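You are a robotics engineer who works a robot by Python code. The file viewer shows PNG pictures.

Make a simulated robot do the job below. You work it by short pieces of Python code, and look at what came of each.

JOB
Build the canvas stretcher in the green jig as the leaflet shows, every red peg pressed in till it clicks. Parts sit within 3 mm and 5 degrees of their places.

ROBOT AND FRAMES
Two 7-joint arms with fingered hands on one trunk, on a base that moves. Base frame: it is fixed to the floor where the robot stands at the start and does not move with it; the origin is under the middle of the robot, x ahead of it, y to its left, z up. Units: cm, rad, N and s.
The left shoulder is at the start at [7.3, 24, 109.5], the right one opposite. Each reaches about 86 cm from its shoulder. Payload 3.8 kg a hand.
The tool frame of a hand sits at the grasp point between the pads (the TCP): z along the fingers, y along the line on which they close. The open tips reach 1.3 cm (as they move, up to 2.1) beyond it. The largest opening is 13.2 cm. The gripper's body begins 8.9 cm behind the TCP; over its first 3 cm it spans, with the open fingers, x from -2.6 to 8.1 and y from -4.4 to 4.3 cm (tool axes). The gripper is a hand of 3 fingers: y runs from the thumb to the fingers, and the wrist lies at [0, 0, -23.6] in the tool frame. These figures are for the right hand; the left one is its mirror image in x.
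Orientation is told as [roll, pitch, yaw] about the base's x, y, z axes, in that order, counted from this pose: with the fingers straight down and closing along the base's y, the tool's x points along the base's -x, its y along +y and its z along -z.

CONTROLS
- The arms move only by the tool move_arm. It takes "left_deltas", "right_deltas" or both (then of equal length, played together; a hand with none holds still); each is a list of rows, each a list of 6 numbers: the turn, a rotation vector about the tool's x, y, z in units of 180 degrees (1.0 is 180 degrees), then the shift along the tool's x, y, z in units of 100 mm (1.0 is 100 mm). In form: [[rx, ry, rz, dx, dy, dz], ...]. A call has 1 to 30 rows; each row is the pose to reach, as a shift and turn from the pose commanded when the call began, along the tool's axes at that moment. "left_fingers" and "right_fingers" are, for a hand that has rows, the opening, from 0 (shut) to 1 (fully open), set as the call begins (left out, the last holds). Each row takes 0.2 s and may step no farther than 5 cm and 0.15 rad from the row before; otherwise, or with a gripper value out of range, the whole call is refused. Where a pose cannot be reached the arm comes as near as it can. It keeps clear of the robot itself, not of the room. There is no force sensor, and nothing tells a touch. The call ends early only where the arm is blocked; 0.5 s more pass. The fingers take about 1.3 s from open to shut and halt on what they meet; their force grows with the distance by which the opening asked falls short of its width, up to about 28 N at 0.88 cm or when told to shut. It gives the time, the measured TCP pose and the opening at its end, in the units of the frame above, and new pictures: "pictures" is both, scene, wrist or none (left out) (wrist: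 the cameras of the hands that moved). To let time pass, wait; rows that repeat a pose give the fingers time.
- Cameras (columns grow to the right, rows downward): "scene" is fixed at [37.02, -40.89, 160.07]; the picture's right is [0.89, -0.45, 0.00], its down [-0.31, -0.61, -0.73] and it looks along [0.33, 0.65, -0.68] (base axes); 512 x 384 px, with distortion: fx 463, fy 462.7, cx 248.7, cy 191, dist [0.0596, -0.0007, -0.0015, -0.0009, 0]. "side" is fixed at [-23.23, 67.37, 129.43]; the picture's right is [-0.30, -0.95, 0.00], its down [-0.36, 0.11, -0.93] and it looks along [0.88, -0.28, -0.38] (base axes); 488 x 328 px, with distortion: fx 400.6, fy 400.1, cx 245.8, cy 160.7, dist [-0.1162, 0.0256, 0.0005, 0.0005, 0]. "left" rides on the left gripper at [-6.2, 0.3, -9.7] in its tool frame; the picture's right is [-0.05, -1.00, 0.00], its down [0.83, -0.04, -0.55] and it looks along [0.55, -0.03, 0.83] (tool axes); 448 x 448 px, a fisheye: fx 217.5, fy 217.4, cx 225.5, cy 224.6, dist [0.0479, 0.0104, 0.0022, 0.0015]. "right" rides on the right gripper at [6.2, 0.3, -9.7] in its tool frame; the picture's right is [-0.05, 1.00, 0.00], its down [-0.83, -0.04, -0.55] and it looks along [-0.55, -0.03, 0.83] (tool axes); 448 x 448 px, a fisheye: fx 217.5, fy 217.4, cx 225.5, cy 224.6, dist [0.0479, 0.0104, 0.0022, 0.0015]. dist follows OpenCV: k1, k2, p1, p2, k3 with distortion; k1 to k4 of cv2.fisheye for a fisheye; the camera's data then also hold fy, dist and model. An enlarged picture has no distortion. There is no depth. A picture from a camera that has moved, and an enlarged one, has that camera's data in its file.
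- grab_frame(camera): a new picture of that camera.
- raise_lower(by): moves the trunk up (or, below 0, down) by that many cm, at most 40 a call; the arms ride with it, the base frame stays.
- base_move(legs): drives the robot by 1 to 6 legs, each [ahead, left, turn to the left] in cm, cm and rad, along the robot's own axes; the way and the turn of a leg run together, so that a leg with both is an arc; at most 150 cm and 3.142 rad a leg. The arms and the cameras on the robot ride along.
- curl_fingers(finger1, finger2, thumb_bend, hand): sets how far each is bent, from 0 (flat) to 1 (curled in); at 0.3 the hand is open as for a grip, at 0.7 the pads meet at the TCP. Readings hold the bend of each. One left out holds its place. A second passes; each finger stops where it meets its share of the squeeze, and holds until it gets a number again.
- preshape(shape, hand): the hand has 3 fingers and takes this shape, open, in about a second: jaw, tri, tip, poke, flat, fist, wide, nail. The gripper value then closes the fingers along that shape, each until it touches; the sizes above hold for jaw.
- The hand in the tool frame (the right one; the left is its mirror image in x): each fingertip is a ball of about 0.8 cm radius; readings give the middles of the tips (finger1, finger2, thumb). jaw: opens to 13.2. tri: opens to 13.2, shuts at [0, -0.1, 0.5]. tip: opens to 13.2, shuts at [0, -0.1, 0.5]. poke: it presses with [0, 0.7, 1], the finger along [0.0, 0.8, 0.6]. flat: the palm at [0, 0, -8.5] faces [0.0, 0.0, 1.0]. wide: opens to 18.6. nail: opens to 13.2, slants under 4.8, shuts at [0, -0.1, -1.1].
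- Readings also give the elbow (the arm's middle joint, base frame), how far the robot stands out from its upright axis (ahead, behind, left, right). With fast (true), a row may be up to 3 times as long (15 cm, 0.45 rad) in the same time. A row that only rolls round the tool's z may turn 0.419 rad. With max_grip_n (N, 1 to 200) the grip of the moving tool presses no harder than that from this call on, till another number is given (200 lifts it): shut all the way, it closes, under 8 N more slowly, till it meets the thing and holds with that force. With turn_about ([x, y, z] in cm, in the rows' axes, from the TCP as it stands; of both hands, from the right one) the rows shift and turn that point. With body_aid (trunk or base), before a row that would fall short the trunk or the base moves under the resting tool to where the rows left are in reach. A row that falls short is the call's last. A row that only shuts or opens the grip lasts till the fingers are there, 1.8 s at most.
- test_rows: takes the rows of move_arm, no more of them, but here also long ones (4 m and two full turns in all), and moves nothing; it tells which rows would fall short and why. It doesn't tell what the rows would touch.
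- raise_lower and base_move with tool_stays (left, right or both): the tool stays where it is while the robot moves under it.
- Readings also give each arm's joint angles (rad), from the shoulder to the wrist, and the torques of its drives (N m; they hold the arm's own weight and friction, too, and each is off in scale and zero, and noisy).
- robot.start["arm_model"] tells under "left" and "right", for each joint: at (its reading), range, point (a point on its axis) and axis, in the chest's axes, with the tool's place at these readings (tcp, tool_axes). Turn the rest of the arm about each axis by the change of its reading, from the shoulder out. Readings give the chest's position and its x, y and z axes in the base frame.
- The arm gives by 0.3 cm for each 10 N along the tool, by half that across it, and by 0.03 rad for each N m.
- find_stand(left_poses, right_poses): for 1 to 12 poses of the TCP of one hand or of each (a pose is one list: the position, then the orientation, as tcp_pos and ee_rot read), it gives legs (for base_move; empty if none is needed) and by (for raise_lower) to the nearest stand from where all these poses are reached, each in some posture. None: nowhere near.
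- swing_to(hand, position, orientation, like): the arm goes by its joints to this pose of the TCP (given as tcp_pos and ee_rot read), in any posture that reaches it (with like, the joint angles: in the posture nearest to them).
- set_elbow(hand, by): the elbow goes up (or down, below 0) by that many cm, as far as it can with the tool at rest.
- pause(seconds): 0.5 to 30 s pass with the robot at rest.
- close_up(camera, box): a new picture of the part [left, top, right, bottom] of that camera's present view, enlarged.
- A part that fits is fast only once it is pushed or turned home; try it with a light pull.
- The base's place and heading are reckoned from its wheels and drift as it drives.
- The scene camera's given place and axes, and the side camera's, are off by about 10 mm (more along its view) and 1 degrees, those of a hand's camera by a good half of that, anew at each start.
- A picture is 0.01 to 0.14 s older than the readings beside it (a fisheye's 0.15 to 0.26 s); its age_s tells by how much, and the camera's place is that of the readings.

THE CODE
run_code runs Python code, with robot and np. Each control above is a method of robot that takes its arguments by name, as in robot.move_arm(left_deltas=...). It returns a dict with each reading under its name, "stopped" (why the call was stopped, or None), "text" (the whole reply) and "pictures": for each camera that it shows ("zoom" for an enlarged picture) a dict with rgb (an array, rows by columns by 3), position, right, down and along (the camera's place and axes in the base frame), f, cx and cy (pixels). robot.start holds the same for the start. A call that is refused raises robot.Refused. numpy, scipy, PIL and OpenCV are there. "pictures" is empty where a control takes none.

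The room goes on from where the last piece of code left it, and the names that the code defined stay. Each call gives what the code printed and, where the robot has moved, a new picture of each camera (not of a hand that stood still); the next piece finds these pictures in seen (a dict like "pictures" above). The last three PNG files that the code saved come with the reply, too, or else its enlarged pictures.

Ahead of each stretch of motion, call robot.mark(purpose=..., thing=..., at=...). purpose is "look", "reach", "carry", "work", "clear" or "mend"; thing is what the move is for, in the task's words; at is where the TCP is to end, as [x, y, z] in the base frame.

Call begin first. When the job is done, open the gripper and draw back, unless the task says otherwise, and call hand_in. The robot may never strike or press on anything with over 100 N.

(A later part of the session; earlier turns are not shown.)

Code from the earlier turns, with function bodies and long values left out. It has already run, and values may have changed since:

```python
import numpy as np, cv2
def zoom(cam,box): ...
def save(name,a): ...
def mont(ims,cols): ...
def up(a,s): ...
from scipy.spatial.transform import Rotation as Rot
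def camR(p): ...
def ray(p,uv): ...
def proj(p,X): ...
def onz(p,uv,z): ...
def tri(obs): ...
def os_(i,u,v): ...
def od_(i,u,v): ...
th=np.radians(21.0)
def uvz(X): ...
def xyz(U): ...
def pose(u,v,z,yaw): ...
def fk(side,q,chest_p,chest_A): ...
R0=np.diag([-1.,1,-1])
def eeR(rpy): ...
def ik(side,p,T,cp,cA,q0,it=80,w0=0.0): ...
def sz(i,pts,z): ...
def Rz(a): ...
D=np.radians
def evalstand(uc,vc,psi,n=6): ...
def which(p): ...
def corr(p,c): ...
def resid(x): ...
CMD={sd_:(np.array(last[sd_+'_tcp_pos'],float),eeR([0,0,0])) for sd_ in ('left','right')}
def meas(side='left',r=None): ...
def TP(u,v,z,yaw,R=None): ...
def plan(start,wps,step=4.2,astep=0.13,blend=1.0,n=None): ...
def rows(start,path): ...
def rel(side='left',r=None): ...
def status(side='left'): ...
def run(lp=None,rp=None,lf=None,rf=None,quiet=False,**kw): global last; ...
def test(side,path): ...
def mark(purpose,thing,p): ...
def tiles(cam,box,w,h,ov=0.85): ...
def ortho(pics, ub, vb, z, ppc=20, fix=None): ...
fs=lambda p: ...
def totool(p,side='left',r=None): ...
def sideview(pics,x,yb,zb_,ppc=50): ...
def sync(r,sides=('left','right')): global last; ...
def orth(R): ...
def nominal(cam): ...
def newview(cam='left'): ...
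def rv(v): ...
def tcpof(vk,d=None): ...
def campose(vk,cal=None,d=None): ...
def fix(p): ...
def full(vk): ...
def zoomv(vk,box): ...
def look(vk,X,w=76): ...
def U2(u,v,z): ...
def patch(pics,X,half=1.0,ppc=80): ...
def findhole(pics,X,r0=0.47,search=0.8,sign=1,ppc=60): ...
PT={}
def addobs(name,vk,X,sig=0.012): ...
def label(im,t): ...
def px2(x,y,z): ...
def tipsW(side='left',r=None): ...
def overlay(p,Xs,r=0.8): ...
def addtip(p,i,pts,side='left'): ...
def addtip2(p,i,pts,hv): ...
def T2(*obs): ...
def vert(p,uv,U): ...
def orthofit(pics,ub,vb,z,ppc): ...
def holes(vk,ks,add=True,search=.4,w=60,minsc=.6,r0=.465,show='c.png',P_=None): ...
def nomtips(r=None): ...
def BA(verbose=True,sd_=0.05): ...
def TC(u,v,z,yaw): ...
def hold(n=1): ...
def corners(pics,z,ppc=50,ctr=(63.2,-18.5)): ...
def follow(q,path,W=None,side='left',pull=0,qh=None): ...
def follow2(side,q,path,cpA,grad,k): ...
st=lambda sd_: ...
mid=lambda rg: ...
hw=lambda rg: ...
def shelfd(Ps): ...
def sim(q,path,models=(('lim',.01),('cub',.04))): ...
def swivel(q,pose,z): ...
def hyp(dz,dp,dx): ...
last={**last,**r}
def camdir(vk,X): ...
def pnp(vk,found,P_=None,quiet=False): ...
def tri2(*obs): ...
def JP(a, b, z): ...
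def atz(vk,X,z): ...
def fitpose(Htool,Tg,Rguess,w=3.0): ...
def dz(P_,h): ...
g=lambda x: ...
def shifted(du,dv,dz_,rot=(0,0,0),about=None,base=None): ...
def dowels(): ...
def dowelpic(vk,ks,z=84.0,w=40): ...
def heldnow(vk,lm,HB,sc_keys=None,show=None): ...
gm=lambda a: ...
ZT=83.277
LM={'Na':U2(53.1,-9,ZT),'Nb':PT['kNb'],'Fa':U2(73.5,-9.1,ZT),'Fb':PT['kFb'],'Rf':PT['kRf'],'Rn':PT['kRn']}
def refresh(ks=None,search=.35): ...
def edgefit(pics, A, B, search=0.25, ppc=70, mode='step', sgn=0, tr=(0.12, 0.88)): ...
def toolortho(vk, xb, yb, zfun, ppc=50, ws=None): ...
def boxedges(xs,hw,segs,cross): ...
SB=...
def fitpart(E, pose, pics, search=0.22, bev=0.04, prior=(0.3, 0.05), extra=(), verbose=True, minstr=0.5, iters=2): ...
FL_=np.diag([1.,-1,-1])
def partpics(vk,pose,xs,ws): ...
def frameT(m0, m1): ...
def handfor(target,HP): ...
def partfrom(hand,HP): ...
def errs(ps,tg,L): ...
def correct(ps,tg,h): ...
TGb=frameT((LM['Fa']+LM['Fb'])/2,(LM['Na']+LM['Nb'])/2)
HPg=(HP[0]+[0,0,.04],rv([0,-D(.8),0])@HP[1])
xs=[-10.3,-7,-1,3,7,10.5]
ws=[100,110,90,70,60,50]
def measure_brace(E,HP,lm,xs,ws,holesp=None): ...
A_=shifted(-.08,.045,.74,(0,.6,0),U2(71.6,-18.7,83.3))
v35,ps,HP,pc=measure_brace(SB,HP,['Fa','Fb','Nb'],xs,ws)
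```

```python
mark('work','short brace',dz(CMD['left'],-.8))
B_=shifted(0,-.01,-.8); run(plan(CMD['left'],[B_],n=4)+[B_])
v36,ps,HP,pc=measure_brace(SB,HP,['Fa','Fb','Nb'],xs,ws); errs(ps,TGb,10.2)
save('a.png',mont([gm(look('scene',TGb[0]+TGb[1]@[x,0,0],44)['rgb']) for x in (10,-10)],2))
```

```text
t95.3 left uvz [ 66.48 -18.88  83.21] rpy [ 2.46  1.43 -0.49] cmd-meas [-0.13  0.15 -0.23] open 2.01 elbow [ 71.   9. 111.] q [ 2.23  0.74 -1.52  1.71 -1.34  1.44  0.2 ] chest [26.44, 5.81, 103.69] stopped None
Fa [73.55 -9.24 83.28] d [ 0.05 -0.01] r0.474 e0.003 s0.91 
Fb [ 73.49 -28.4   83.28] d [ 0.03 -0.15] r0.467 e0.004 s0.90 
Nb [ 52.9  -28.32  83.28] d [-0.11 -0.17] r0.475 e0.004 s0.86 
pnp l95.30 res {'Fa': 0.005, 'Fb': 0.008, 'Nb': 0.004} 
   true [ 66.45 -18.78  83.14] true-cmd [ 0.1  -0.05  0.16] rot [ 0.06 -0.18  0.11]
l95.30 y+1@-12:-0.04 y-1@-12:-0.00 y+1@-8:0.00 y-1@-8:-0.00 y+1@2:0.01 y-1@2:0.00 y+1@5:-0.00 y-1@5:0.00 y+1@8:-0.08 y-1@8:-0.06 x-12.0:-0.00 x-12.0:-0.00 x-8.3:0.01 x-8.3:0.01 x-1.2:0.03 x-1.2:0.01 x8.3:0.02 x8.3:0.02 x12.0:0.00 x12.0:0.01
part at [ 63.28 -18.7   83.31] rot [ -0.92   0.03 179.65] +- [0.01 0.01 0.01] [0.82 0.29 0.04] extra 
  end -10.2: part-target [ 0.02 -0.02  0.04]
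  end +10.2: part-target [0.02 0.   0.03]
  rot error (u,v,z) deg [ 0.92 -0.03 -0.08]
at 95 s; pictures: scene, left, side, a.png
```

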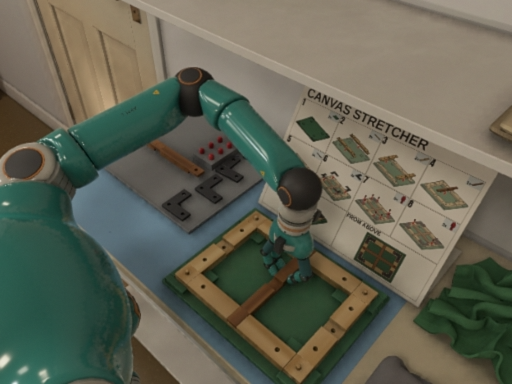

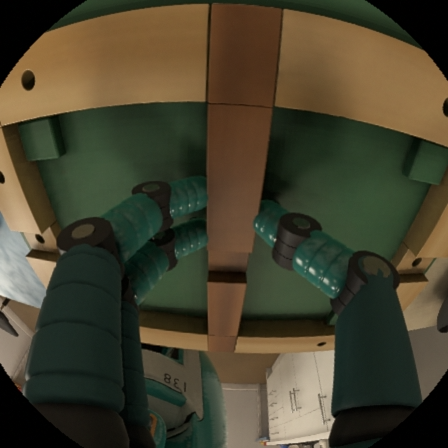

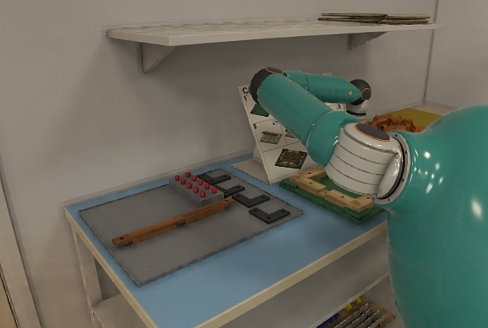

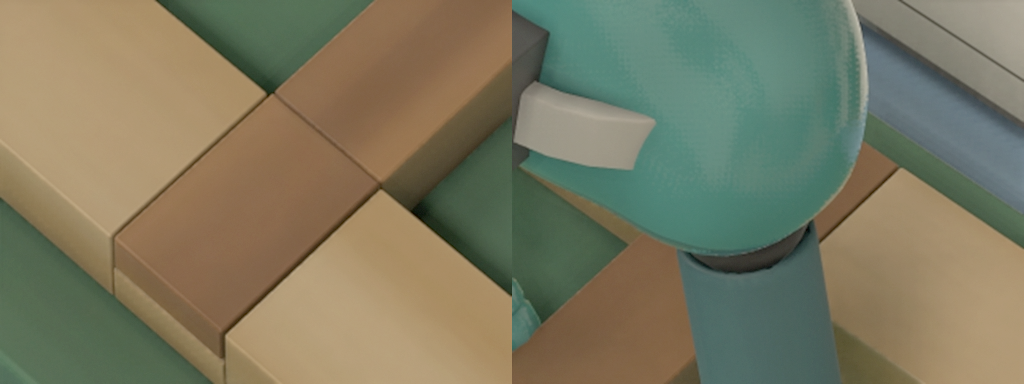

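```python
mark('clear','short brace',dz(CMD['left'],4))
A_=dz(CMD['left'],.05); run([A_],lf=0.27,quiet=True)
OFF=np.array([0.07,0.02,0.03])
m=uvz((PT['Ba']+PT['Bb'])/2)[0]; e=uvz(PT['Ba']-PT['Bb'])[0]; e/=e[1]; g_=m+3.9*e; yb=90-np.degrees(e[0]); print(g_,yb)
mark('reach','long brace',TP(g_[0],g_[1],82.3,yb))
path=plan(CMD['left'],[dz(A_,4),TC(70,10,87.2,45),TC(75.5,34,86.5,88),TC(g_[0],g_[1],85.2,yb),TC(g_[0],g_[1],84.0,yb)],blend=1.3); path+=[path[-1]]*2; sim(last['left_joint angles'],path); tt=test('left',path); print(tt)
if 'every row' in tt: run(path)
refresh()
v37=newview(); fd=holes(v37,['Ba','Bb','P1c','P1f','P2c','P2r','P2f','P3r'],add=True,search=.5,minsc=.4); pnp(v37,fd)
```

```text
[76.2  36.68 82.41] 90.03022404097806
   lim min dist 8.5 at row 3/19 elbow [ 70.  20. 114.] end elbow [ 48.  46. 113.] q [ 1.95  2.19 -1.64  1.85 -1.32  1.36  0.42]
   cub min dist 8.5 at row 3/19 elbow [ 70.  20. 114.] end elbow [ 48.  46. 114.] q [ 1.86  2.19 -1.57  1.85 -1.3   1.34  0.42]
every row is in reach
left 
t100.4 left uvz [76.1  36.55 84.12] rpy [ 0.    0.23 90.21] cmd-meas [ 0.03  0.11 -0.15] open 3.6 elbow [ 48.  46. 112.] q [ 2.08  2.19 -1.74  1.84 -1.35  1.39  0.43] chest [26.32, 5.78, 103.9] stopped None
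Na [53.05 -9.13 83.28] d [-0.01  0.01] r0.467 e0.002 s0.90 
Nb [ 52.99 -28.14  83.28] d [-0.02  0.01] r0.468 e0.002 s0.92 
Fa [73.5  -9.2  83.28] d [-0.    0.03] r0.466 e0.002 s0.89 
Fb [ 73.44 -28.22  83.28] d [-0.01  0.03] r0.466 e0.003 s0.90 
Rf [ 68.71 -32.93  83.28] d [ 0. -0.] r0.466 e0.002 s0.91 
Rn [ 57.68 -32.89  83.28] d [-0. -0.] r0.467 e0.002 s0.91 
Lf [68.79 -4.53 83.28] d [0.   0.01] r0.464 e0.004 s0.89 
Ln [57.77 -4.48 83.28] d [-0.  0.] r0.467 e0.002 s0.90 
Lm [63.22 -4.57 82.48] d [0. 0.] r0.466 e0.003 s0.88 
Rm [ 63.14 -32.93  82.48] d [ 0. -0.] r0.465 e0.003 s0.86 
Ba [76.01 46.88 82.41] d [-0.19 -0.1 ] r0.425 e0.001 s0.21 BAD
Bb [76.07 18.35 82.41] d [-0.14 -0.22] r0.464 e0.006 s0.73 
P1c [64.39 14.56 81.41] d [ 0.21 -0.36] r0.448 e0.016 s0.12 BAD
P1f [68.7  14.8  81.41] d [-0.19 -0.23] r0.473 e0.006 s0.80 
P2c [73.15 13.21 81.41] d [-0.15 -0.26] r0.471 e0.006 s0.83 
P2r [73.16  8.45 81.41] d [-0.15 -0.32] r0.474 e0.006 s0.81 
P2f [77.9  13.19 81.41] d [-0.12 -0.27] r0.466 e0.007 s0.81 
P3r [82.13  9.86 81.41] d [-0.09 -0.34] r0.467 e0.006 s0.73 
pnp l100.40 res {'Bb': 0.005, 'P1f': 0.008, 'P2c': 0.004, 'P2r': 0.006, 'P2f': 0.006, 'P3r': 0.008} 
   true [76.24 36.59 84.07] true-cmd [ 0.11 -0.07  0.1 ] rot [-0.13  0.06  0.19]
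at 100 s; pictures: scene, left, side, c.png
```

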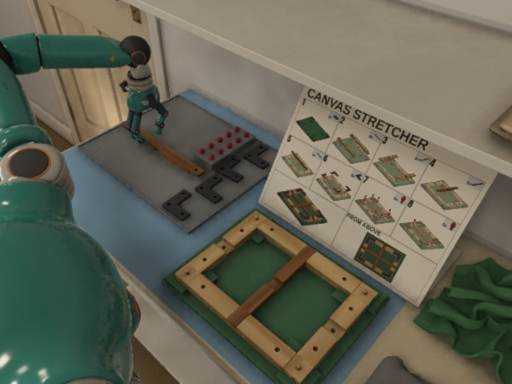

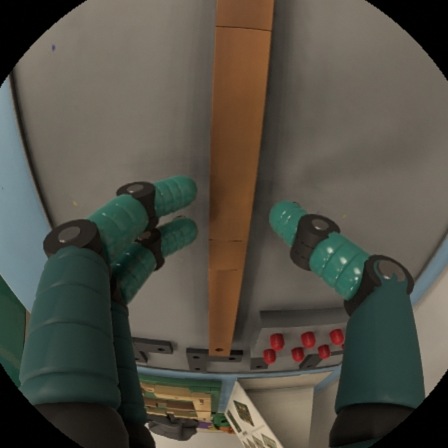

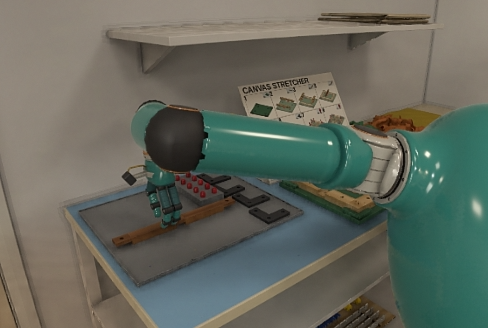

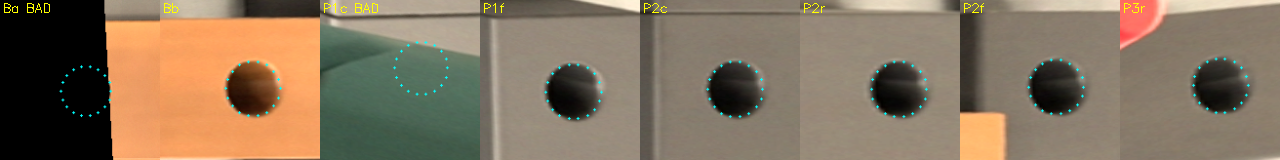

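```python
for k in ('Lm','Rm'): LM[k]=atz('scene',LM[k],ZT-.9); PT[k]=LM[k]
OFF=uvz(tcpof(v37)[0]-CMD['left'][0])[0]
run(plan(CMD['left'],[TC(g_[0],g_[1],82.25,yb-.15)],n=4),quiet=True)
run(hold(4),lf=0); print(last['left_fingertips'])
LB=boxedges(None,1.2,[(-12.2,-9.5),(-9.5,-6.5),(-1,1),(1.5,6),(6,12),(12.6,15.8)],[(-12.35,0,'dark'),(-1.25,0,'dark'),(1.25,0,'dark'),(12.35,0,'dark'),(16,1,'step')])
LBH={'ha':np.array([-14.2,0,0.]),'hb':np.array([14.2,0,0.])}
xsL=[-10.8,-8,0,4,9,14.2]; wsL=[100,110,80,70,60,50]
v38,ps,HP,pc=measure_brace(LB,(np.array([3.9,0.1,-.15]),FL_),['P1f','P2c','P2r','P2f','P3r'],xsL,wsL,LBH)
print(HP[0],Rot.from_matrix(HP[1]@FL_).as_rotvec(degrees=True))
save('a.png',mont([p['rgb'] for p in pc[v38]],3))
```

```text
t103.5 left uvz [76.15 36.72 82.23] rpy [-0.11  0.06 89.75] cmd-meas [-0.06  0.02 -0.08] open 2.04 elbow [ 49.  46. 112.] q [ 2.05  2.18 -1.77  1.85 -1.36  1.33  0.42] chest [26.32, 5.78, 103.9] stopped None
[[-1.16, 1.79, 0.49], [1.2, 1.86, 0.53], [-0.04, -1.68, 0.33]]
P1f [68.97 15.19 81.41] d [0.07 0.17] r0.468 e0.007 s0.81 
P2c [73.36 13.61 81.41] d [0.05 0.14] r0.468 e0.006 s0.81 
P2r [73.36  8.95 81.41] d [0.04 0.19] r0.467 e0.006 s0.76 
P2f [78.03 13.57 81.41] d [0.02 0.11] r0.469 e0.007 s0.81 
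P3r [82.21 10.27 81.41] d [-0.01  0.07] r0.468 e0.005 s0.69 
pnp l103.50 res {'P1f': 0.004, 'P2c': 0.008, 'P2r': 0.006, 'P2f': 0.001, 'P3r': 0.011} 
   true [76.11 36.75 82.28] true-cmd [0.02 0.01 0.13] rot [-0.07  0.02 -0.1 ]
ha [76.27 47.3  82.53] d [0.32 0.31] r0.428 e0.000 s0.00 BAD
hb [76.11 18.63 82.47] d [-0.02  0.05] r0.457 e0.006 s0.79 
ha [75.94 46.9  82.53] d [-0.02 -0.09] r0.465 e0.007 s0.74 
hb [76.11 18.53 82.47] d [-0.02 -0.05] r0.468 e0.003 s0.85 
l103.50 y+1@-12:0.01 y-1@-12:-0.00 y+1@-10:0.00 y-1@-10:-0.00 y+1@-1:-0.00 y-1@-1:0.01 y+1@2:0.00 y-1@2:0.00 y+1@6:0.00 y-1@6:0.01 y+1@13:-0.01 y-1@13:0.00 x-12.3:-0.04 x-12.3:-0.04 x-1.2:-0.00 x-1.2:-0.00 x1.2:0.00 x1.2:0.00 x12.3:0.03 x12.3:0.02 x16.0:0.00 x16.0:0.00
part at [76.04 32.75 82.47] rot [  1.98   0.09 -89.67] +- [0.   0.01 0.  ] [0.2  0.52 0.02] extra 0.009753692626850885
[ 4.    0.05 -0.19] [ 2.   -0.17 -0.55]
at 104 s; pictures: scene, left, side, a.png
```

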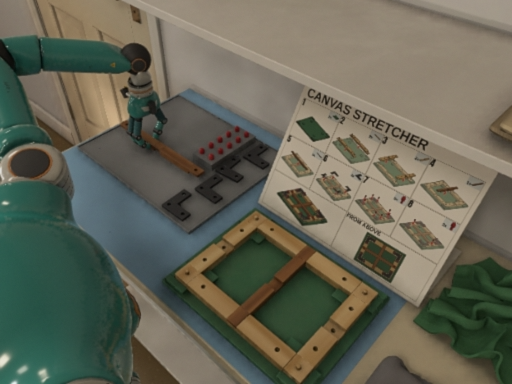

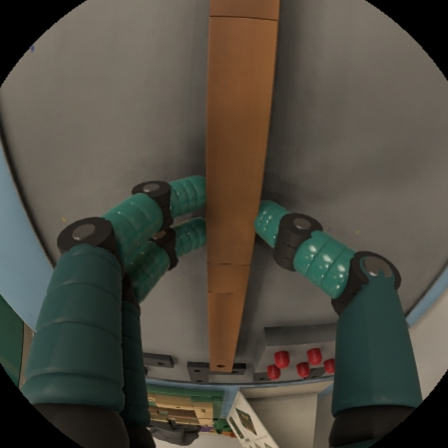

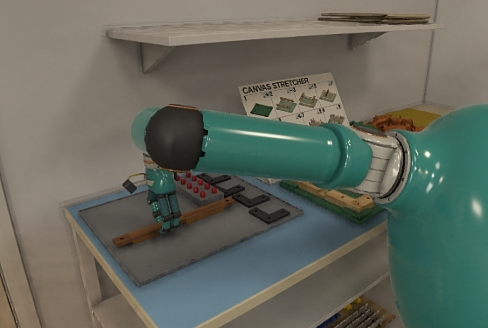

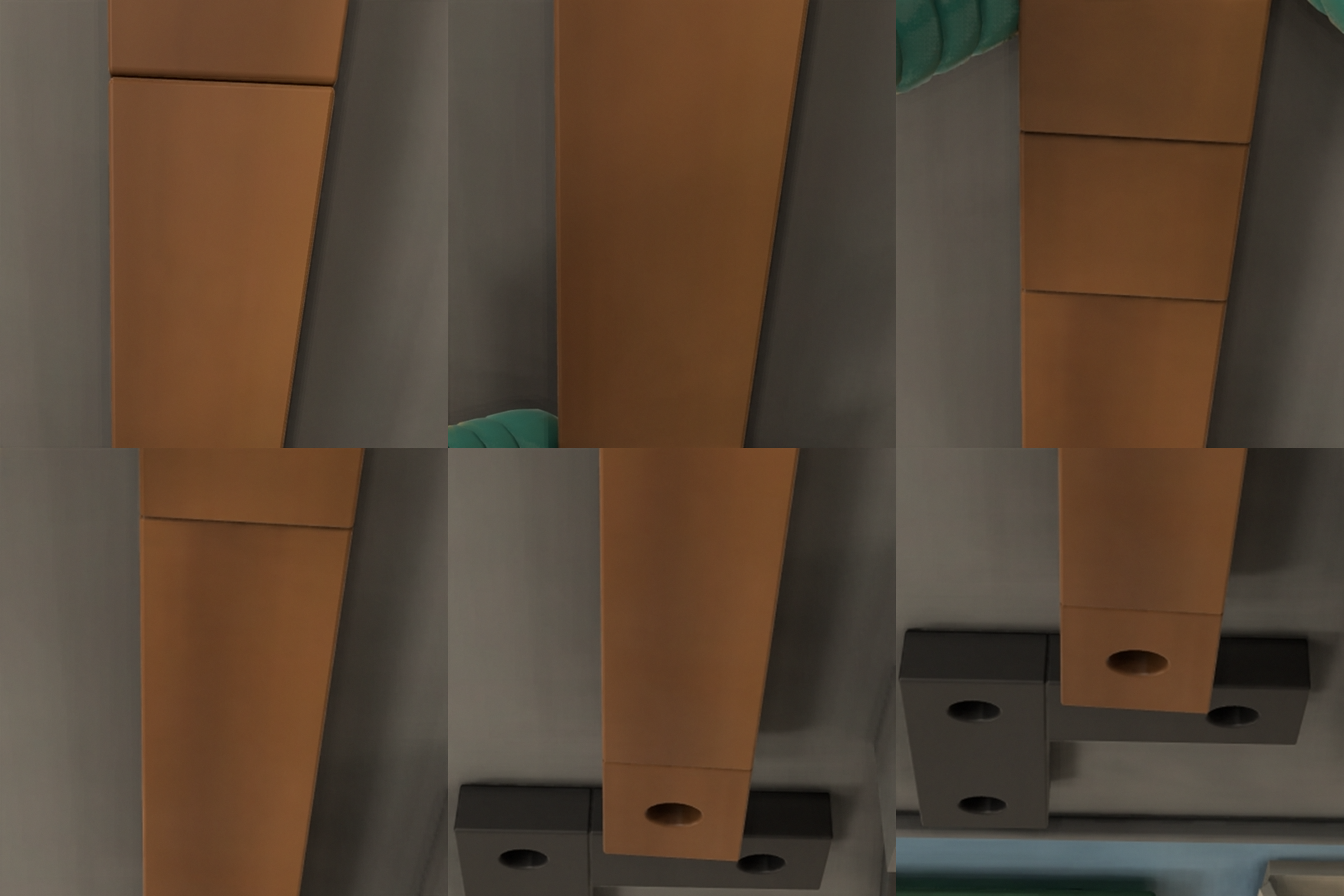

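```python
def mkLB(sx): return boxedges(None,1.2,[(-12.2,-9.5),(-9.5,-6.5),(-1,1),(1.5,6),(6,12),(12.6,15.8)],[(-sx,0,'dark'),(-1.25,0,'dark'),(1.25,0,'dark'),(sx,0,'dark'),(16,1,'step')])
for sx in (12.3,12.4): fitpart(mkLB(sx),ps,pc,search=.15)
TGl=frameT((LM['Lf']+LM['Ln'])/2,(LM['Rf']+LM['Rn'])/2); print(uvz(TGl[0]),uvz(TGb[0]))
pS=fitpart(SB,TGb,{'scene':partpics('scene',TGb,[-10,-6,-2,2,6,10],[50]*6)},search=.15,prior=(.1,.002))
HPg=(HP[0]+[0,0,.03],rv([0,-D(.6),0])@HP[1])
g0=handfor(TGl,HPg); goal=(g0[0]-xyz([-.02,0.02,0.03])[0],g0[1]); print(uvz(goal[0]),Rot.from_matrix(Rz(-th)@goal[1]@R0.T).as_euler('xyz',degrees=True))
mark('carry','long brace',goal)
path=plan(CMD['left'],[TC(75.5,36.5,87.3,90),TC(68,8,87.5,90),dz(goal,4),dz(goal,1.25)],blend=1.3); path+=[path[-1]]*3; sim(last['left_joint angles'],path); tt=test('left',path); print(tt)
if 'every row' in tt: run(path)
```

```text
l103.50 y+1@-12:0.02 y-1@-12:0.01 y+1@-10:0.01 y-1@-10:0.01 y+1@-1:0.01 y-1@-1:0.01 y+1@2:0.01 y-1@2:0.01 y+1@6:0.01 y-1@6:0.01 y+1@13:0.00 y-1@13:0.00 x-12.3:-0.00 x-12.3:-0.00 x-1.2:0.00 x-1.2:0.00 x1.2:-0.00 x1.2:0.00 x12.3:0.03 x12.3:0.03 x16.0:0.01 x16.0:0.00
part at [76.04 32.82 82.53] rot [  1.9    0.2  -89.64] +- [0.01 0.01 0.01] [0.22 0.54 0.04] extra 
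l103.50 y+1@-12:0.01 y-1@-12:0.00 y+1@-10:0.00 y-1@-10:0.00 y+1@-1:-0.00 y-1@-1:0.01 y+1@2:0.00 y-1@2:0.00 y+1@6:0.01 y-1@6:0.01 y+1@13:0.00 y-1@13:-0.00 x-12.4:-0.00 x-12.4:-0.00 x-1.2:-0.00 x-1.2:-0.00 x1.2:0.00 x1.2:0.00 x12.4:0.01 x12.4:0.01 x16.0:0.00 x16.0:0.00
part at [76.04 32.75 82.47] rot [  1.95   0.07 -89.64] +- [0.   0.01 0.01] [0.19 0.47 0.02] extra 
[[ 63.24 -18.71  83.28]] [[ 63.26 -18.69  83.28]]
scene y-1@-12:-0.05 y-1@-8:0.01 y-1@2:0.00 y-1@5:0.00 y-1@8:-0.05 x-12.0:-0.01 x-12.0:-0.00 x-8.3:0.00 x-8.3:0.00 x1.2:0.01 x1.2:0.00 x8.3:0.00 x8.3:-0.00
part at [ 63.21 -18.67  83.35] rot [  0.01   0.1  179.7 ] +- [0.03 0.05 0.08] [0.11 0.11 0.08] extra 
[[ 63.35 -14.73  83.03]] [ 2.    0.78 89.3 ]
   lim min dist 9.5 at row 12/20 elbow [ 70.  23. 113.] end elbow [ 71.  15. 111.] q [ 2.18  0.89 -1.44  1.96 -1.37  1.43  1.89]
   cub min dist 10.1 at row 11/20 elbow [ 69.  28. 112.] end elbow [ 71.  15. 110.] q [ 2.16  0.89 -1.41  1.96 -1.39  1.45  1.89]
every row is in reach
left 
t107.6 left uvz [ 63.22 -14.85  84.33] rpy [ 1.72  0.63 89.47] cmd-meas [ 0.13  0.12 -0.05] open 2.05 elbow [ 71.  14. 113.] q [ 2.25  0.89 -1.53  1.97 -1.34  1.36  1.88] chest [26.26, 5.88, 103.81] stopped None
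at 108 s; pictures: scene, left, side, 745_zoom.png, 746_zoom.png, 747_zoom.png
```

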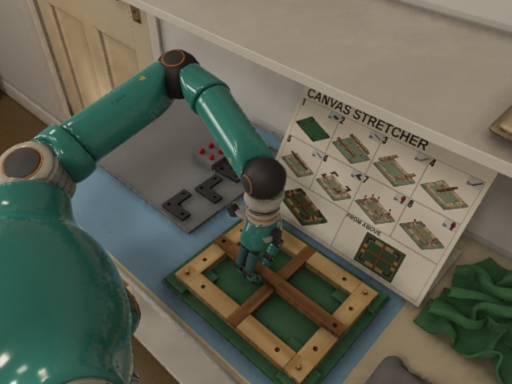

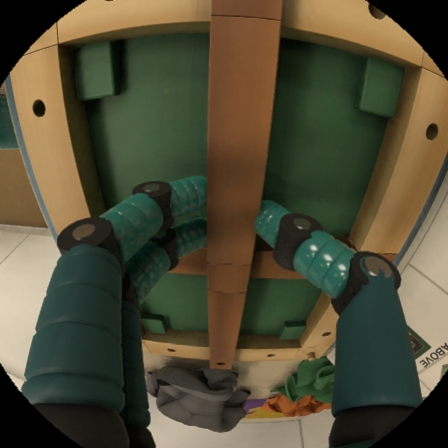

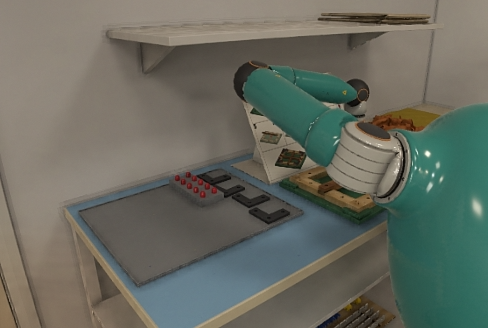

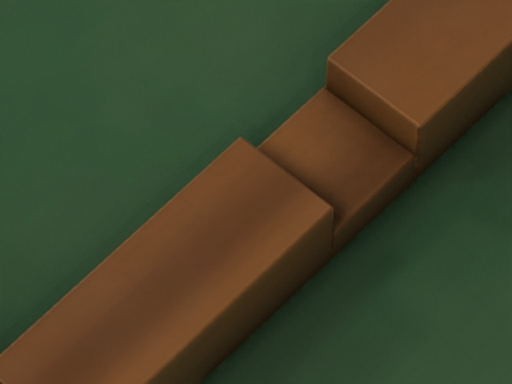

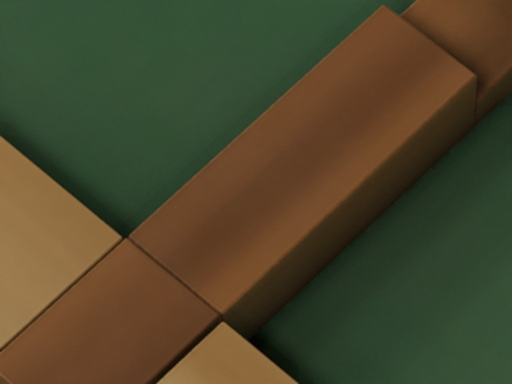

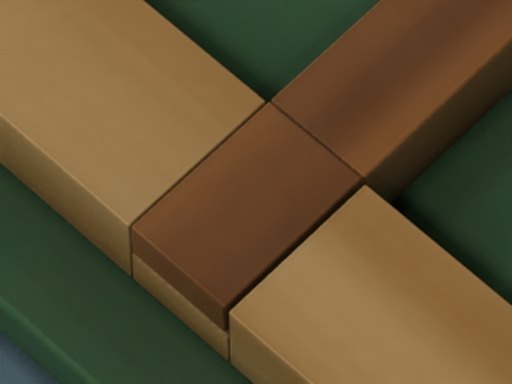

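```python
LB=mkLB(12.39)
v39,ps,HP,pc=measure_brace(LB,HPg,['Fa','Na','Fb','Nb','Rf','Rn','Lf'],xsL,wsL,LBH); errs(ps,TGl,14.2)
pp=[look(v39,TGb[0]+TGb[1]@[x,0,0],70) for x in (-3,3,-9,9)]
c=uvz(TGb[0])[0]; im=gm(ortho(pp,(c[0]-5,c[0]+5),(c[1]-3,c[1]+3),ZT,80,fix))
for d in (-1.2,1.2): im[::6,int(240+d*80)]=(0,255,255)
ps_=look('scene',TGb[0],40); im2=gm(ortho([ps_],(c[0]-5,c[0]+5),(c[1]-3,c[1]+3),ZT,80,fix))
for d in (-1.2,1.2): im2[::6,int(240+d*80)]=(0,255,255)
save('a.png',mont([im,im2],2))
for x in (2.2,-3.2):
    for s_ in (1,-1):
        A=TGb[0]+TGb[1]@[x,s_*1.2,0]; B=TGb[0]+TGb[1]@[x+1,s_*1.2,0]; print(x,s_,[uvz(edgefit(q,A,B,.2)[0])[0,1].round(3) for q in (pp,[ps_])])
```

```text
Fa [73.54 -9.23 83.28] d [ 0.05 -0.03] r0.468 e0.004 s0.91 
Na [52.86 -9.17 83.28] d [-0.2  -0.03] r0.478 e0.004 s0.91 
Fb [ 73.45 -28.45  83.28] d [ 0.01 -0.23] r0.467 e0.005 s0.70 
Nb [ 53.49 -28.52  83.28] d [ 0.5  -0.38] r0.484 e0.008 s0.14 BAD
Rf [ 68.66 -33.16  83.28] d [-0.04 -0.23] r0.469 e0.004 s0.87 
Rn [ 57.57 -33.13  83.28] d [-0.11 -0.24] r0.469 e0.005 s0.87 
Lf [68.77 -4.49 83.28] d [-0.01  0.04] r0.470 e0.003 s0.71 
pnp l107.60 res {'Fa': 0.003, 'Na': 0.004, 'Fb': 0.01, 'Rf': 0.01, 'Rn': 0.018, 'Lf': 0.005} 
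   true [ 63.31 -14.82  84.22] true-cmd [-0.04 -0.09 -0.06] rot [ 0.06 -0.22  0.15]
ha [63.61 -4.32 84.53] d [0.32 0.31] r0.428 e0.000 s0.00 BAD
hb [ 63.23 -33.    84.33] d [0.01 0.03] r0.461 e0.007 s0.80 
ha [63.27 -4.59 84.53] d [-0.03  0.04] r0.465 e0.004 s0.80 
hb [ 63.22 -33.01  84.33] d [-0.    0.02] r0.463 e0.003 s0.87 
l107.60 y+1@-12:0.01 y-1@-12:0.01 y+1@-10:0.00 y-1@-10:0.01 y+1@-1:-0.01 y-1@-1:0.00 y+1@2:0.00 y-1@2:0.00 y+1@6:0.00 y-1@6:0.00 y+1@13:0.02 y-1@13:0.00 x-12.4:0.02 x-12.4:0.02 x-1.2:0.00 x-1.2:-0.00 x1.2:0.01 x1.2:0.01 x12.4:0.01 x12.4:0.01 x16.0:0.00 x16.0:0.00
part at [ 63.26 -18.82  84.44] rot [ -0.21   0.42 -90.13] +- [0.   0.01 0.01] [0.19 0.5  0.02] extra 0.027750034783302624
  end -14.2: part-target [ 0.01 -0.11  1.27]
  end +14.2: part-target [ 0.03 -0.11  1.06]
  rot error (u,v,z) deg [0.42 0.21 0.05]
2.2 1 [np.float64(-19.842), np.float64(-19.819)]
2.2 -1 [np.float64(-17.356), np.float64(-17.458)]
-3.2 1 [np.float64(-19.863), np.float64(-19.892)]
-3.2 -1 [np.float64(-17.502), np.float64(-17.487)]
at 108 s; pictures: a.png
```

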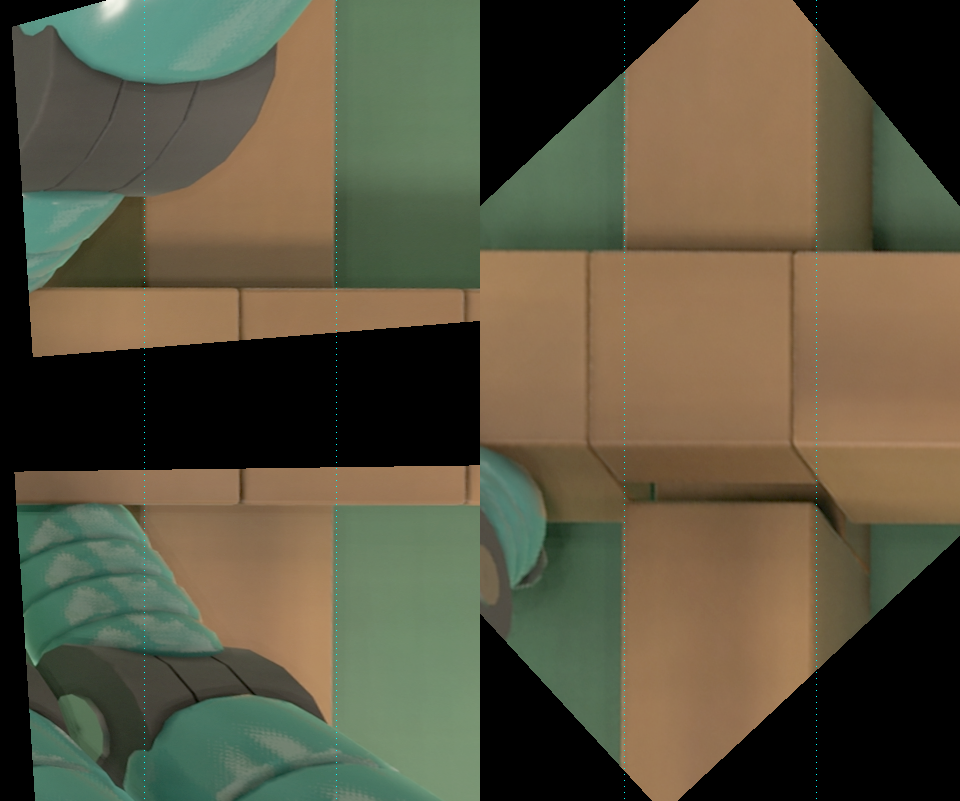

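```python
TGl=(TGl[0]+xyz([.005,.025,0])[0],TGl[1])
A_=shifted(-.01,.125,-.15,(-.42,0,-.03),ps[0])
run([dz(A_,.1),A_,A_,A_])
v40,ps,HP,pc=measure_brace(LB,HP,['Fa','Na','Fb','Rf','Rn','Lf'],xsL,wsL,LBH); errs(ps,TGl,14.2)
```

```text
t108.5 left uvz [ 63.34 -14.63  84.14] rpy [ 2.12  1.15 89.35] cmd-meas [-0.    0.03 -0.04] open 2.05 elbow [ 71.  15. 113.] q [ 2.25  0.9  -1.53  1.97 -1.34  1.35  1.88] chest [26.25, 5.88, 103.81] stopped None
Fa [73.57 -9.2  83.28] d [0.07 0.  ] r0.464 e0.004 s0.88 
Na [53.03 -9.11 83.28] d [-0.02  0.03] r0.474 e0.004 s0.91 
Fb [ 73.51 -28.37  83.28] d [ 0.07 -0.16] r0.464 e0.005 s0.71 
Rf [ 68.73 -33.11  83.28] d [ 0.03 -0.18] r0.469 e0.005 s0.87 
Rn [ 57.64 -33.08  83.28] d [-0.04 -0.19] r0.469 e0.004 s0.87 
Lf [68.84 -4.5  83.28] d [0.05 0.03] r0.466 e0.003 s0.70 
pnp l108.50 res {'Fa': 0.005, 'Na': 0.006, 'Fb': 0.011, 'Rf': 0.009, 'Rn': 0.016, 'Lf': 0.004} 
   true [ 63.33 -14.64  84.09] true-cmd [-0.01 -0.04 -0.01] rot [0.13 0.14 0.14]
ha [63.64 -4.14 84.33] d [0.32 0.31] r0.428 e0.000 s0.00 BAD
hb [ 63.25 -32.83  84.31] d [0.   0.03] r0.463 e0.008 s0.80 
ha [63.31 -4.41 84.33] d [-0.02  0.05] r0.462 e0.003 s0.81 
hb [ 63.24 -32.84  84.31] d [-0.    0.02] r0.461 e0.003 s0.86 
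l108.50 y+1@-12:0.00 y-1@-12:0.01 y+1@-10:0.00 y-1@-10:0.01 y+1@-1:-0.00 y-1@-1:0.00 y+1@2:-0.01 y-1@2:0.00 y+1@6:-0.00 y-1@6:0.00 y+1@13:0.02 y-1@13:-0.00 x-12.4:0.02 x-12.4:0.02 x-1.2:-0.00 x-1.2:-0.00 x1.2:0.00 x1.2:0.00 x12.4:0.01 x12.4:0.01 x16.0:0.00 x16.0:0.00
part at [ 63.28 -18.64  84.33] rot [ -0.56   0.07 -90.16] +- [0.   0.01 0.01] [0.19 0.49 0.02] extra 0.023494557100502078
  end -14.2: part-target [0.04 0.04 1.07]
  end +14.2: part-target [0.05 0.04 1.03]
  rot error (u,v,z) deg [0.08 0.56 0.02]
at 109 s; pictures: scene, side, 787_zoom.png, 788_zoom.png, 789_zoom.png
```

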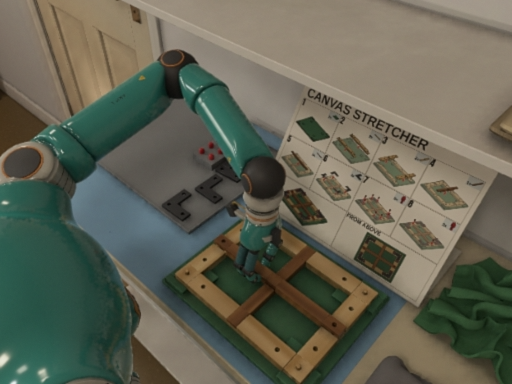

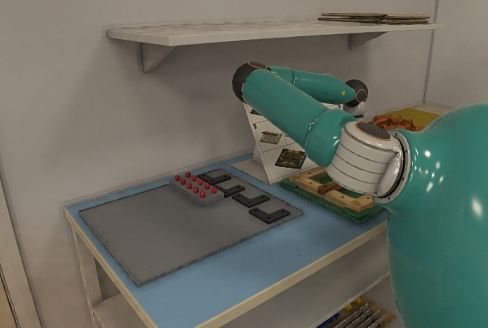

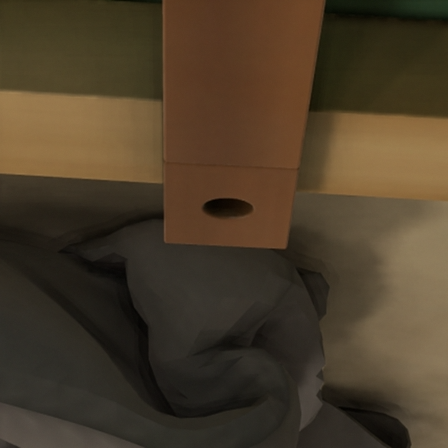

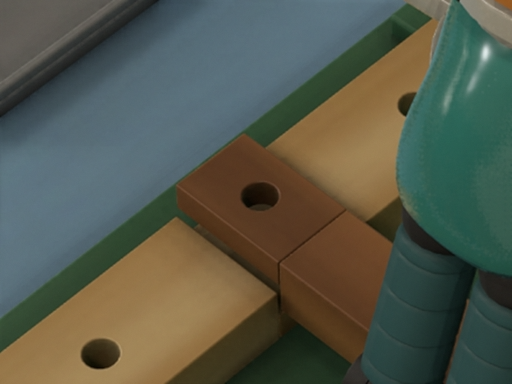

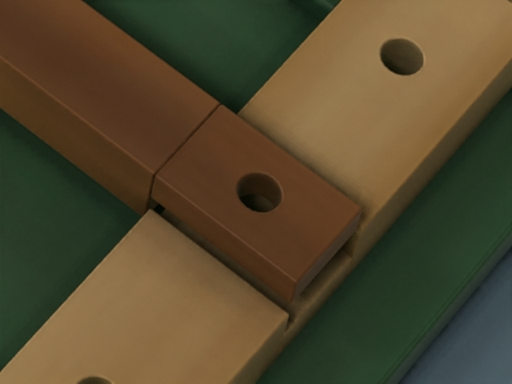

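```python
mark('work','long brace',dz(CMD['left'],-1.1))
A_=shifted(-.035,-.055,0,(-.07,0,0),ps[0])
run([A_,A_,dz(A_,-.1),dz(A_,-.2),dz(A_,-.3),dz(A_,-.42),dz(A_,-.42)])
v41,ps,HP,pc=measure_brace(LB,HP,['Fa','Na','Fb','Rf','Rn','Lf'],xsL,wsL,LBH); errs(ps,TGl,14.2)
save('a.png',mont([gm(look('scene',TGl[0]+TGl[1]@[x,0,0],40)['rgb']) for x in (-13.5,0,13.5)],3))
```

```text
t110.0 left uvz [ 63.28 -14.55  83.75] rpy [ 2.01  1.03 89.52] cmd-meas [ 0.03 -0.11 -0.07] open 2.05 elbow [ 71.  14. 113.] q [ 2.24  0.9  -1.53  1.97 -1.35  1.35  1.88] chest [26.26, 5.88, 103.81] stopped None
Fa [73.42 -9.07 83.28] d [-0.07  0.13] r0.463 e0.004 s0.82 
Na [53.03 -9.04 83.28] d [-0.02  0.09] r0.469 e0.004 s0.91 
Fb [ 73.39 -28.08  83.28] d [-0.05  0.14] r0.461 e0.006 s0.67 
Rf [ 68.66 -32.75  83.28] d [-0.05  0.18] r0.464 e0.005 s0.86 
Rn [ 57.69 -32.68  83.28] d [0.01 0.21] r0.461 e0.005 s0.87 
Lf [68.7  -4.39 83.28] d [-0.09  0.14] r0.464 e0.003 s0.54 
pnp l110.00 res {'Fa': 0.003, 'Na': 0.008, 'Fb': 0.011, 'Rf': 0.006, 'Rn': 0.014, 'Lf': 0.014} 
   true [ 63.34 -14.67  83.77] true-cmd [ 0.04 -0.    0.1 ] rot [0.2  0.14 0.14]
ha [63.66 -4.17 84.01] d [0.32 0.31] r0.428 e0.000 s0.00 BAD
hb [ 63.24 -32.85  83.99] d [0.   0.03] r0.460 e0.007 s0.80 
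ha [63.27 -4.5  84.01] d [-0.08 -0.02] r0.463 e0.005 s0.84 
hb [ 63.2  -32.89  83.99] d [-0.03 -0.01] r0.462 e0.003 s0.87 
l110.00 y+1@-12:-0.00 y-1@-12:0.00 y+1@-10:-0.00 y-1@-10:0.00 y+1@-1:-0.01 y-1@-1:-0.00 y+1@2:-0.01 y-1@2:0.00 y+1@6:-0.01 y-1@6:0.00 y+1@13:0.01 y-1@13:0.00 x-12.4:-0.01 x-12.4:-0.01 x-1.2:-0.00 x-1.2:-0.00 x1.2:0.01 x1.2:0.01 x12.4:0.01 x12.4:0.01 x16.0:-0.00 x16.0:0.00
part at [ 63.29 -18.69  83.99] rot [ -0.46   0.03 -90.23] +- [0.   0.01 0.01] [0.2  0.51 0.02] extra 0.049341175265716686
  end -14.2: part-target [ 0.06 -0.    0.72]
  end +14.2: part-target [ 0.03 -0.    0.71]
  rot error (u,v,z) deg [ 0.03  0.46 -0.05]
at 110 s; pictures: scene, left, side, a.png
```

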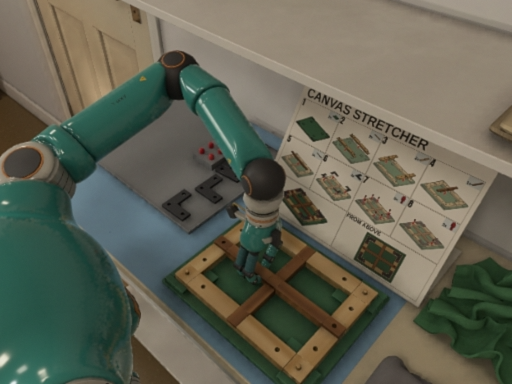

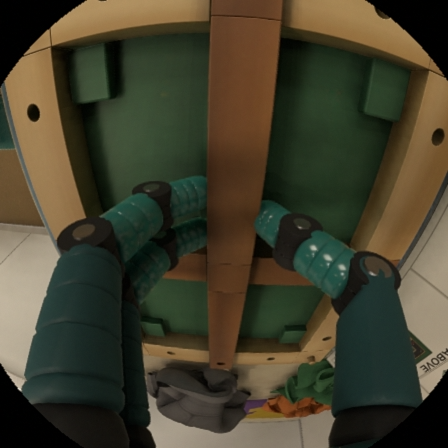

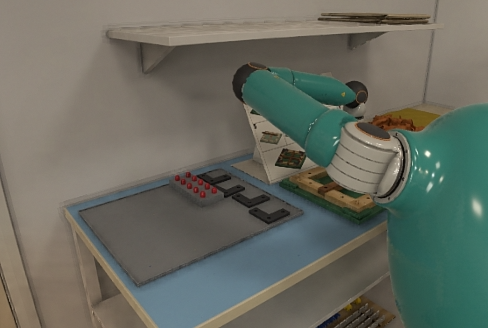

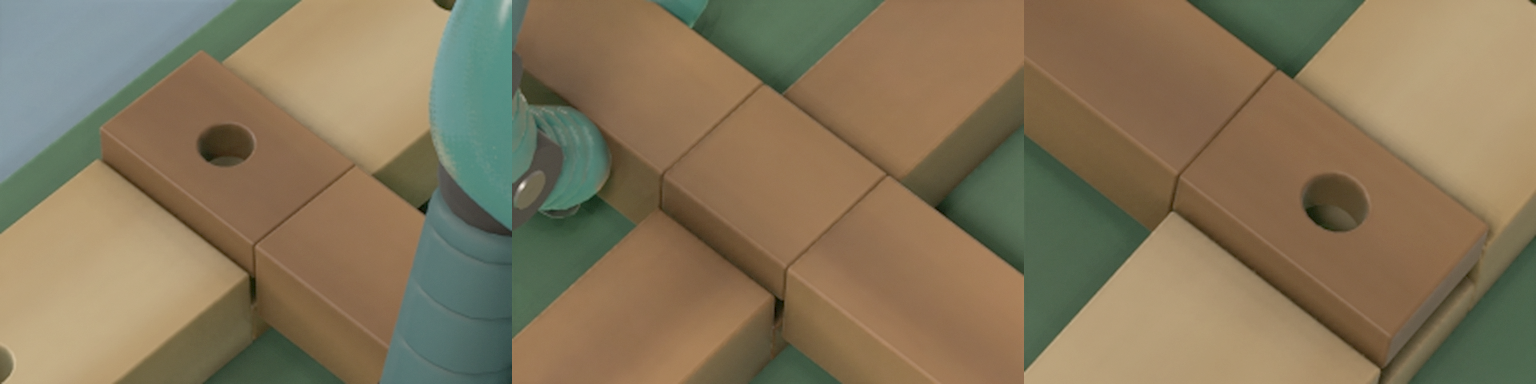

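```python
B_=shifted(-.025,-.01,-.82); run(plan(CMD['left'],[B_],n=4)+[B_])
v42,ps,HP,pc=measure_brace(LB,HP,['Fa','Na','Fb','Rf','Rn'],xsL,wsL,LBH); errs(ps,TGl,14.2)
save('a.png',mont([gm(look('scene',TGl[0]+TGl[1]@[x,0,0],40)['rgb']) for x in (-13.5,0,13.5)],3))
```

```text
t111.1 left uvz [ 63.25 -14.65  83.03] rpy [ 2.12  1.03 89.35] cmd-meas [ 0.03 -0.02 -0.17] open 2.06 elbow [ 71.  14. 112.] q [ 2.23  0.89 -1.54  1.97 -1.36  1.34  1.88] chest [26.23, 5.88, 103.81] stopped None
Fa [73.42 -9.19 83.28] d [-0.08  0.01] r0.455 e0.002 s0.39 BAD
Na [53.01 -9.08 83.28] d [-0.04  0.06] r0.471 e0.003 s0.89 
Fb [ 73.31 -28.14  83.28] d [-0.13  0.07] r0.459 e0.008 s0.62 
Rf [ 68.58 -32.82  83.28] d [-0.12  0.11] r0.461 e0.006 s0.84 
Rn [ 57.61 -32.79  83.28] d [-0.06  0.1 ] r0.464 e0.005 s0.85 
pnp l111.10 res {'Na': 0.009, 'Fb': 0.009, 'Rf': 0.006, 'Rn': 0.014} 
   true [ 63.31 -14.68  83.04] true-cmd [ 0.02 -0.    0.18] rot [0.17 0.09 0.21]
ha [63.6  -4.17 83.29] d [0.32 0.31] r0.428 e0.000 s0.00 BAD
hb [ 63.22 -32.84  83.29] d [-0.01  0.05] r0.458 e0.007 s0.81 
ha [63.27 -4.47 83.29] d [-0.01  0.02] r0.465 e0.004 s0.80 
hb [ 63.22 -32.88  83.29] d [-0.01  0.01] r0.465 e0.003 s0.83 
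l111.10 y+1@-12:0.00 y-1@-12:0.00 y+1@-10:0.00 y-1@-10:0.00 y+1@-1:-0.05 y-1@-1:0.01 y+1@2:-0.01 y-1@2:0.00 y+1@6:-0.00 y-1@6:0.00 y+1@13:-0.04 y-1@13:-0.09 x-12.4:0.01 x-12.4:0.01 x-1.2:0.00 x-1.2:-0.00 x1.2:0.01 x1.2:0.00 x12.4:0.01 x12.4:0.01 x16.0:-0.00 x16.0:0.00
part at [ 63.25 -18.68  83.29] rot [  0.16   0.03 -90.1 ] +- [0.   0.01 0.01] [0.19 0.5  0.02] extra 0.009153228300995409
  end -14.2: part-target [-0.01 -0.    0.02]
  end +14.2: part-target [ 0.03 -0.    0.01]
  rot error (u,v,z) deg [ 0.03 -0.16  0.08]
at 111 s; pictures: scene, left, side, a.png
```

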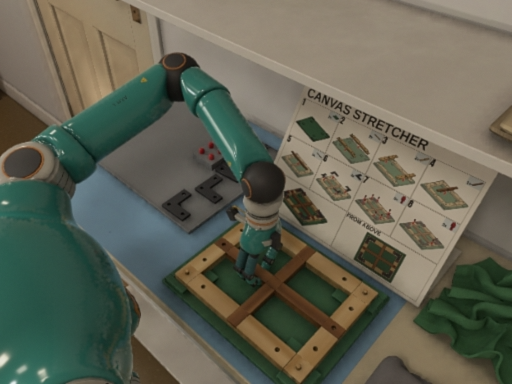

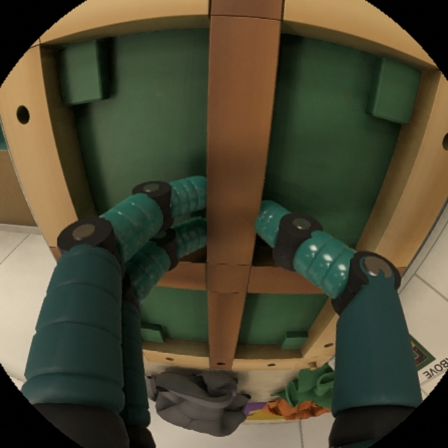

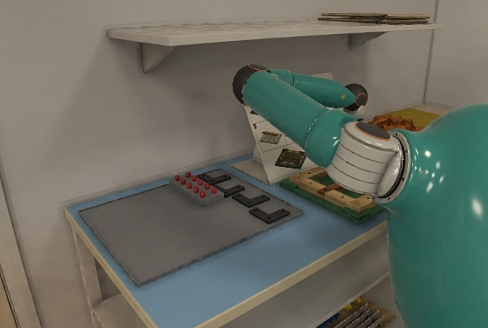

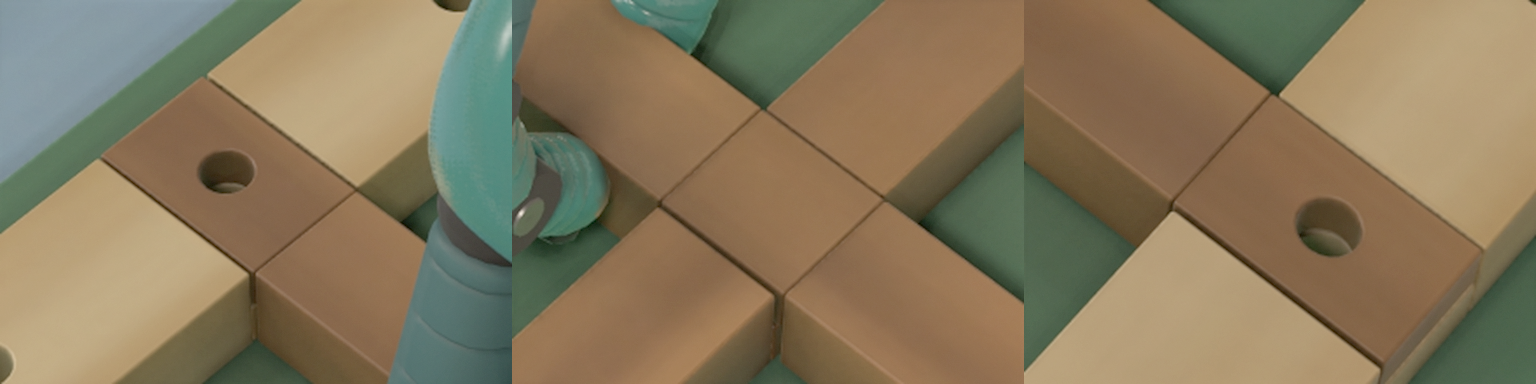

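```python
def TR(X,yaw,roll=0.0,off=None):
    off=OFF if off is None else off
    return (np.array(X)-xyz(off)[0],Rz(th+D(yaw))@rv([D(roll),0,0])@R0)
def ang(X): U=uvz(X)[0]; return np.degrees(np.arctan2(U[1],U[0]))
def plategrasp(n,leg,z):
    e=PT['P%d%s'%(n,leg)]-PT['P%dc'%n]; e[2]=0; e/=np.linalg.norm(e); X=PT['P%dc'%n]+3.2*e; X[2]=z
    return X,(ang(e) if leg=='f' else ang(e)+180)
mark('clear','long brace',dz(CMD['left'],4))
A_=dz(CMD['left'],.05); run([A_],lf=0.28,quiet=True)
OFF=np.array([0.07,0.0,0.05]); X,yw=plategrasp(1,'f',83.2); print(uvz(X),yw); Gp=TR(X,yw,1.8)
mark('reach','first corner plate',dz(Gp,-1.2))
path=plan(CMD['left'],[dz(A_,3.7),TC(66.8,8,86.7,20),dz(Gp,1.6),Gp],blend=1.3); path+=[path[-1]]*2; sim(last['left_joint angles'],path); tt=test('left',path); print(tt)
if 'every row' in tt: run(path)
LM['Lm']=U2(63.27,-4.47,ZT); LM['Rm']=U2(63.22,-32.88,ZT); refresh()
v43=newview(); fd=holes(v43,['P1c','P1f','P1r','P2c','P2r','P2f'],add=True,search=.5,minsc=.4); pnp(v43,fd); print(last['left_fingertips'])
```

```text
[[67.39 14.99 83.2 ]] 1.3685847427926336
   lim min dist 8.4 at row 1/17 elbow [ 70.  16. 114.] end elbow [ 57.  42. 112.] q [ 1.94  1.87 -1.42  2.4  -1.42  1.4  -0.22]
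   cub min dist 8.5 at row 1/17 elbow [ 70.  16. 114.] end elbow [ 57.  42. 112.] q [ 1.9   1.87 -1.38  2.4  -1.41  1.4  -0.22]
every row is in reach
left 
t115.9 left uvz [67.17 15.09 83.24] rpy [ 1.72 -0.06  1.23] cmd-meas [ 0.15 -0.1  -0.09] open 3.74 elbow [ 57.  42. 113.] q [ 1.94  1.88 -1.43  2.41 -1.42  1.39 -0.22] chest [26.34, 5.76, 103.94] stopped None
Na [53.05 -9.13 83.28] d [-0. -0.] r0.467 e0.002 s0.91 
Nb [ 52.99 -28.14  83.28] d [-0. -0.] r0.467 e0.002 s0.92 
Fa [73.5  -9.2  83.28] d [ 0. -0.] r0.466 e0.002 s0.89 
Fb [ 73.44 -28.22  83.28] d [ 0. -0.] r0.466 e0.003 s0.91 
Rf [ 68.71 -32.93  83.28] d [-0.  0.] r0.466 e0.002 s0.91 
Rn [ 57.68 -32.89  83.28] d [0. 0.] r0.467 e0.002 s0.91 
Lf [68.79 -4.51 83.28] d [0.   0.02] r0.464 e0.003 s0.89 
Ln [57.78 -4.46 83.28] d [0.   0.01] r0.467 e0.003 s0.90 
Lm [63.24 -4.48 83.28] d [-0.03 -0.01] r0.463 e0.003 s0.83 
Rm [ 63.19 -32.9   83.28] d [-0.03 -0.02] r0.465 e0.003 s0.85 
P1c [64.1  14.97 81.41] d [-0.08  0.06] r0.489 e0.005 s0.78 
P1f [68.81 15.09 81.41] d [-0.08  0.07] r0.492 e0.003 s0.72 
P1r [64.85 10.68 81.41] d [0.55 0.46] r0.428 e0.010 s0.18 BAD
P2c [73.25 13.6  81.41] d [-0.06  0.13] r0.422 e0.009 s0.72 
P2r [73.27  8.82 81.41] d [-0.04  0.05] r0.475 e0.005 s0.88 
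P2f [77.93 13.55 81.41] d [-0.09  0.08] r0.429 e0.000 s0.27 BAD
pnp l115.90 res {'P1c': 0.007, 'P1f': 0.013, 'P2c': 0.04, 'P2r': 0.012} 
   true [67.23 15.01 83.2 ] true-cmd [-0.08  0.02  0.05] rot [-0.01 -0.02 -0.3 ]
[[-1.18, 2.62, 0.46], [1.19, 2.62, 0.52], [-0.04, -2.77, 0.41]]
at 116 s; pictures: scene, left, side, c.png
```

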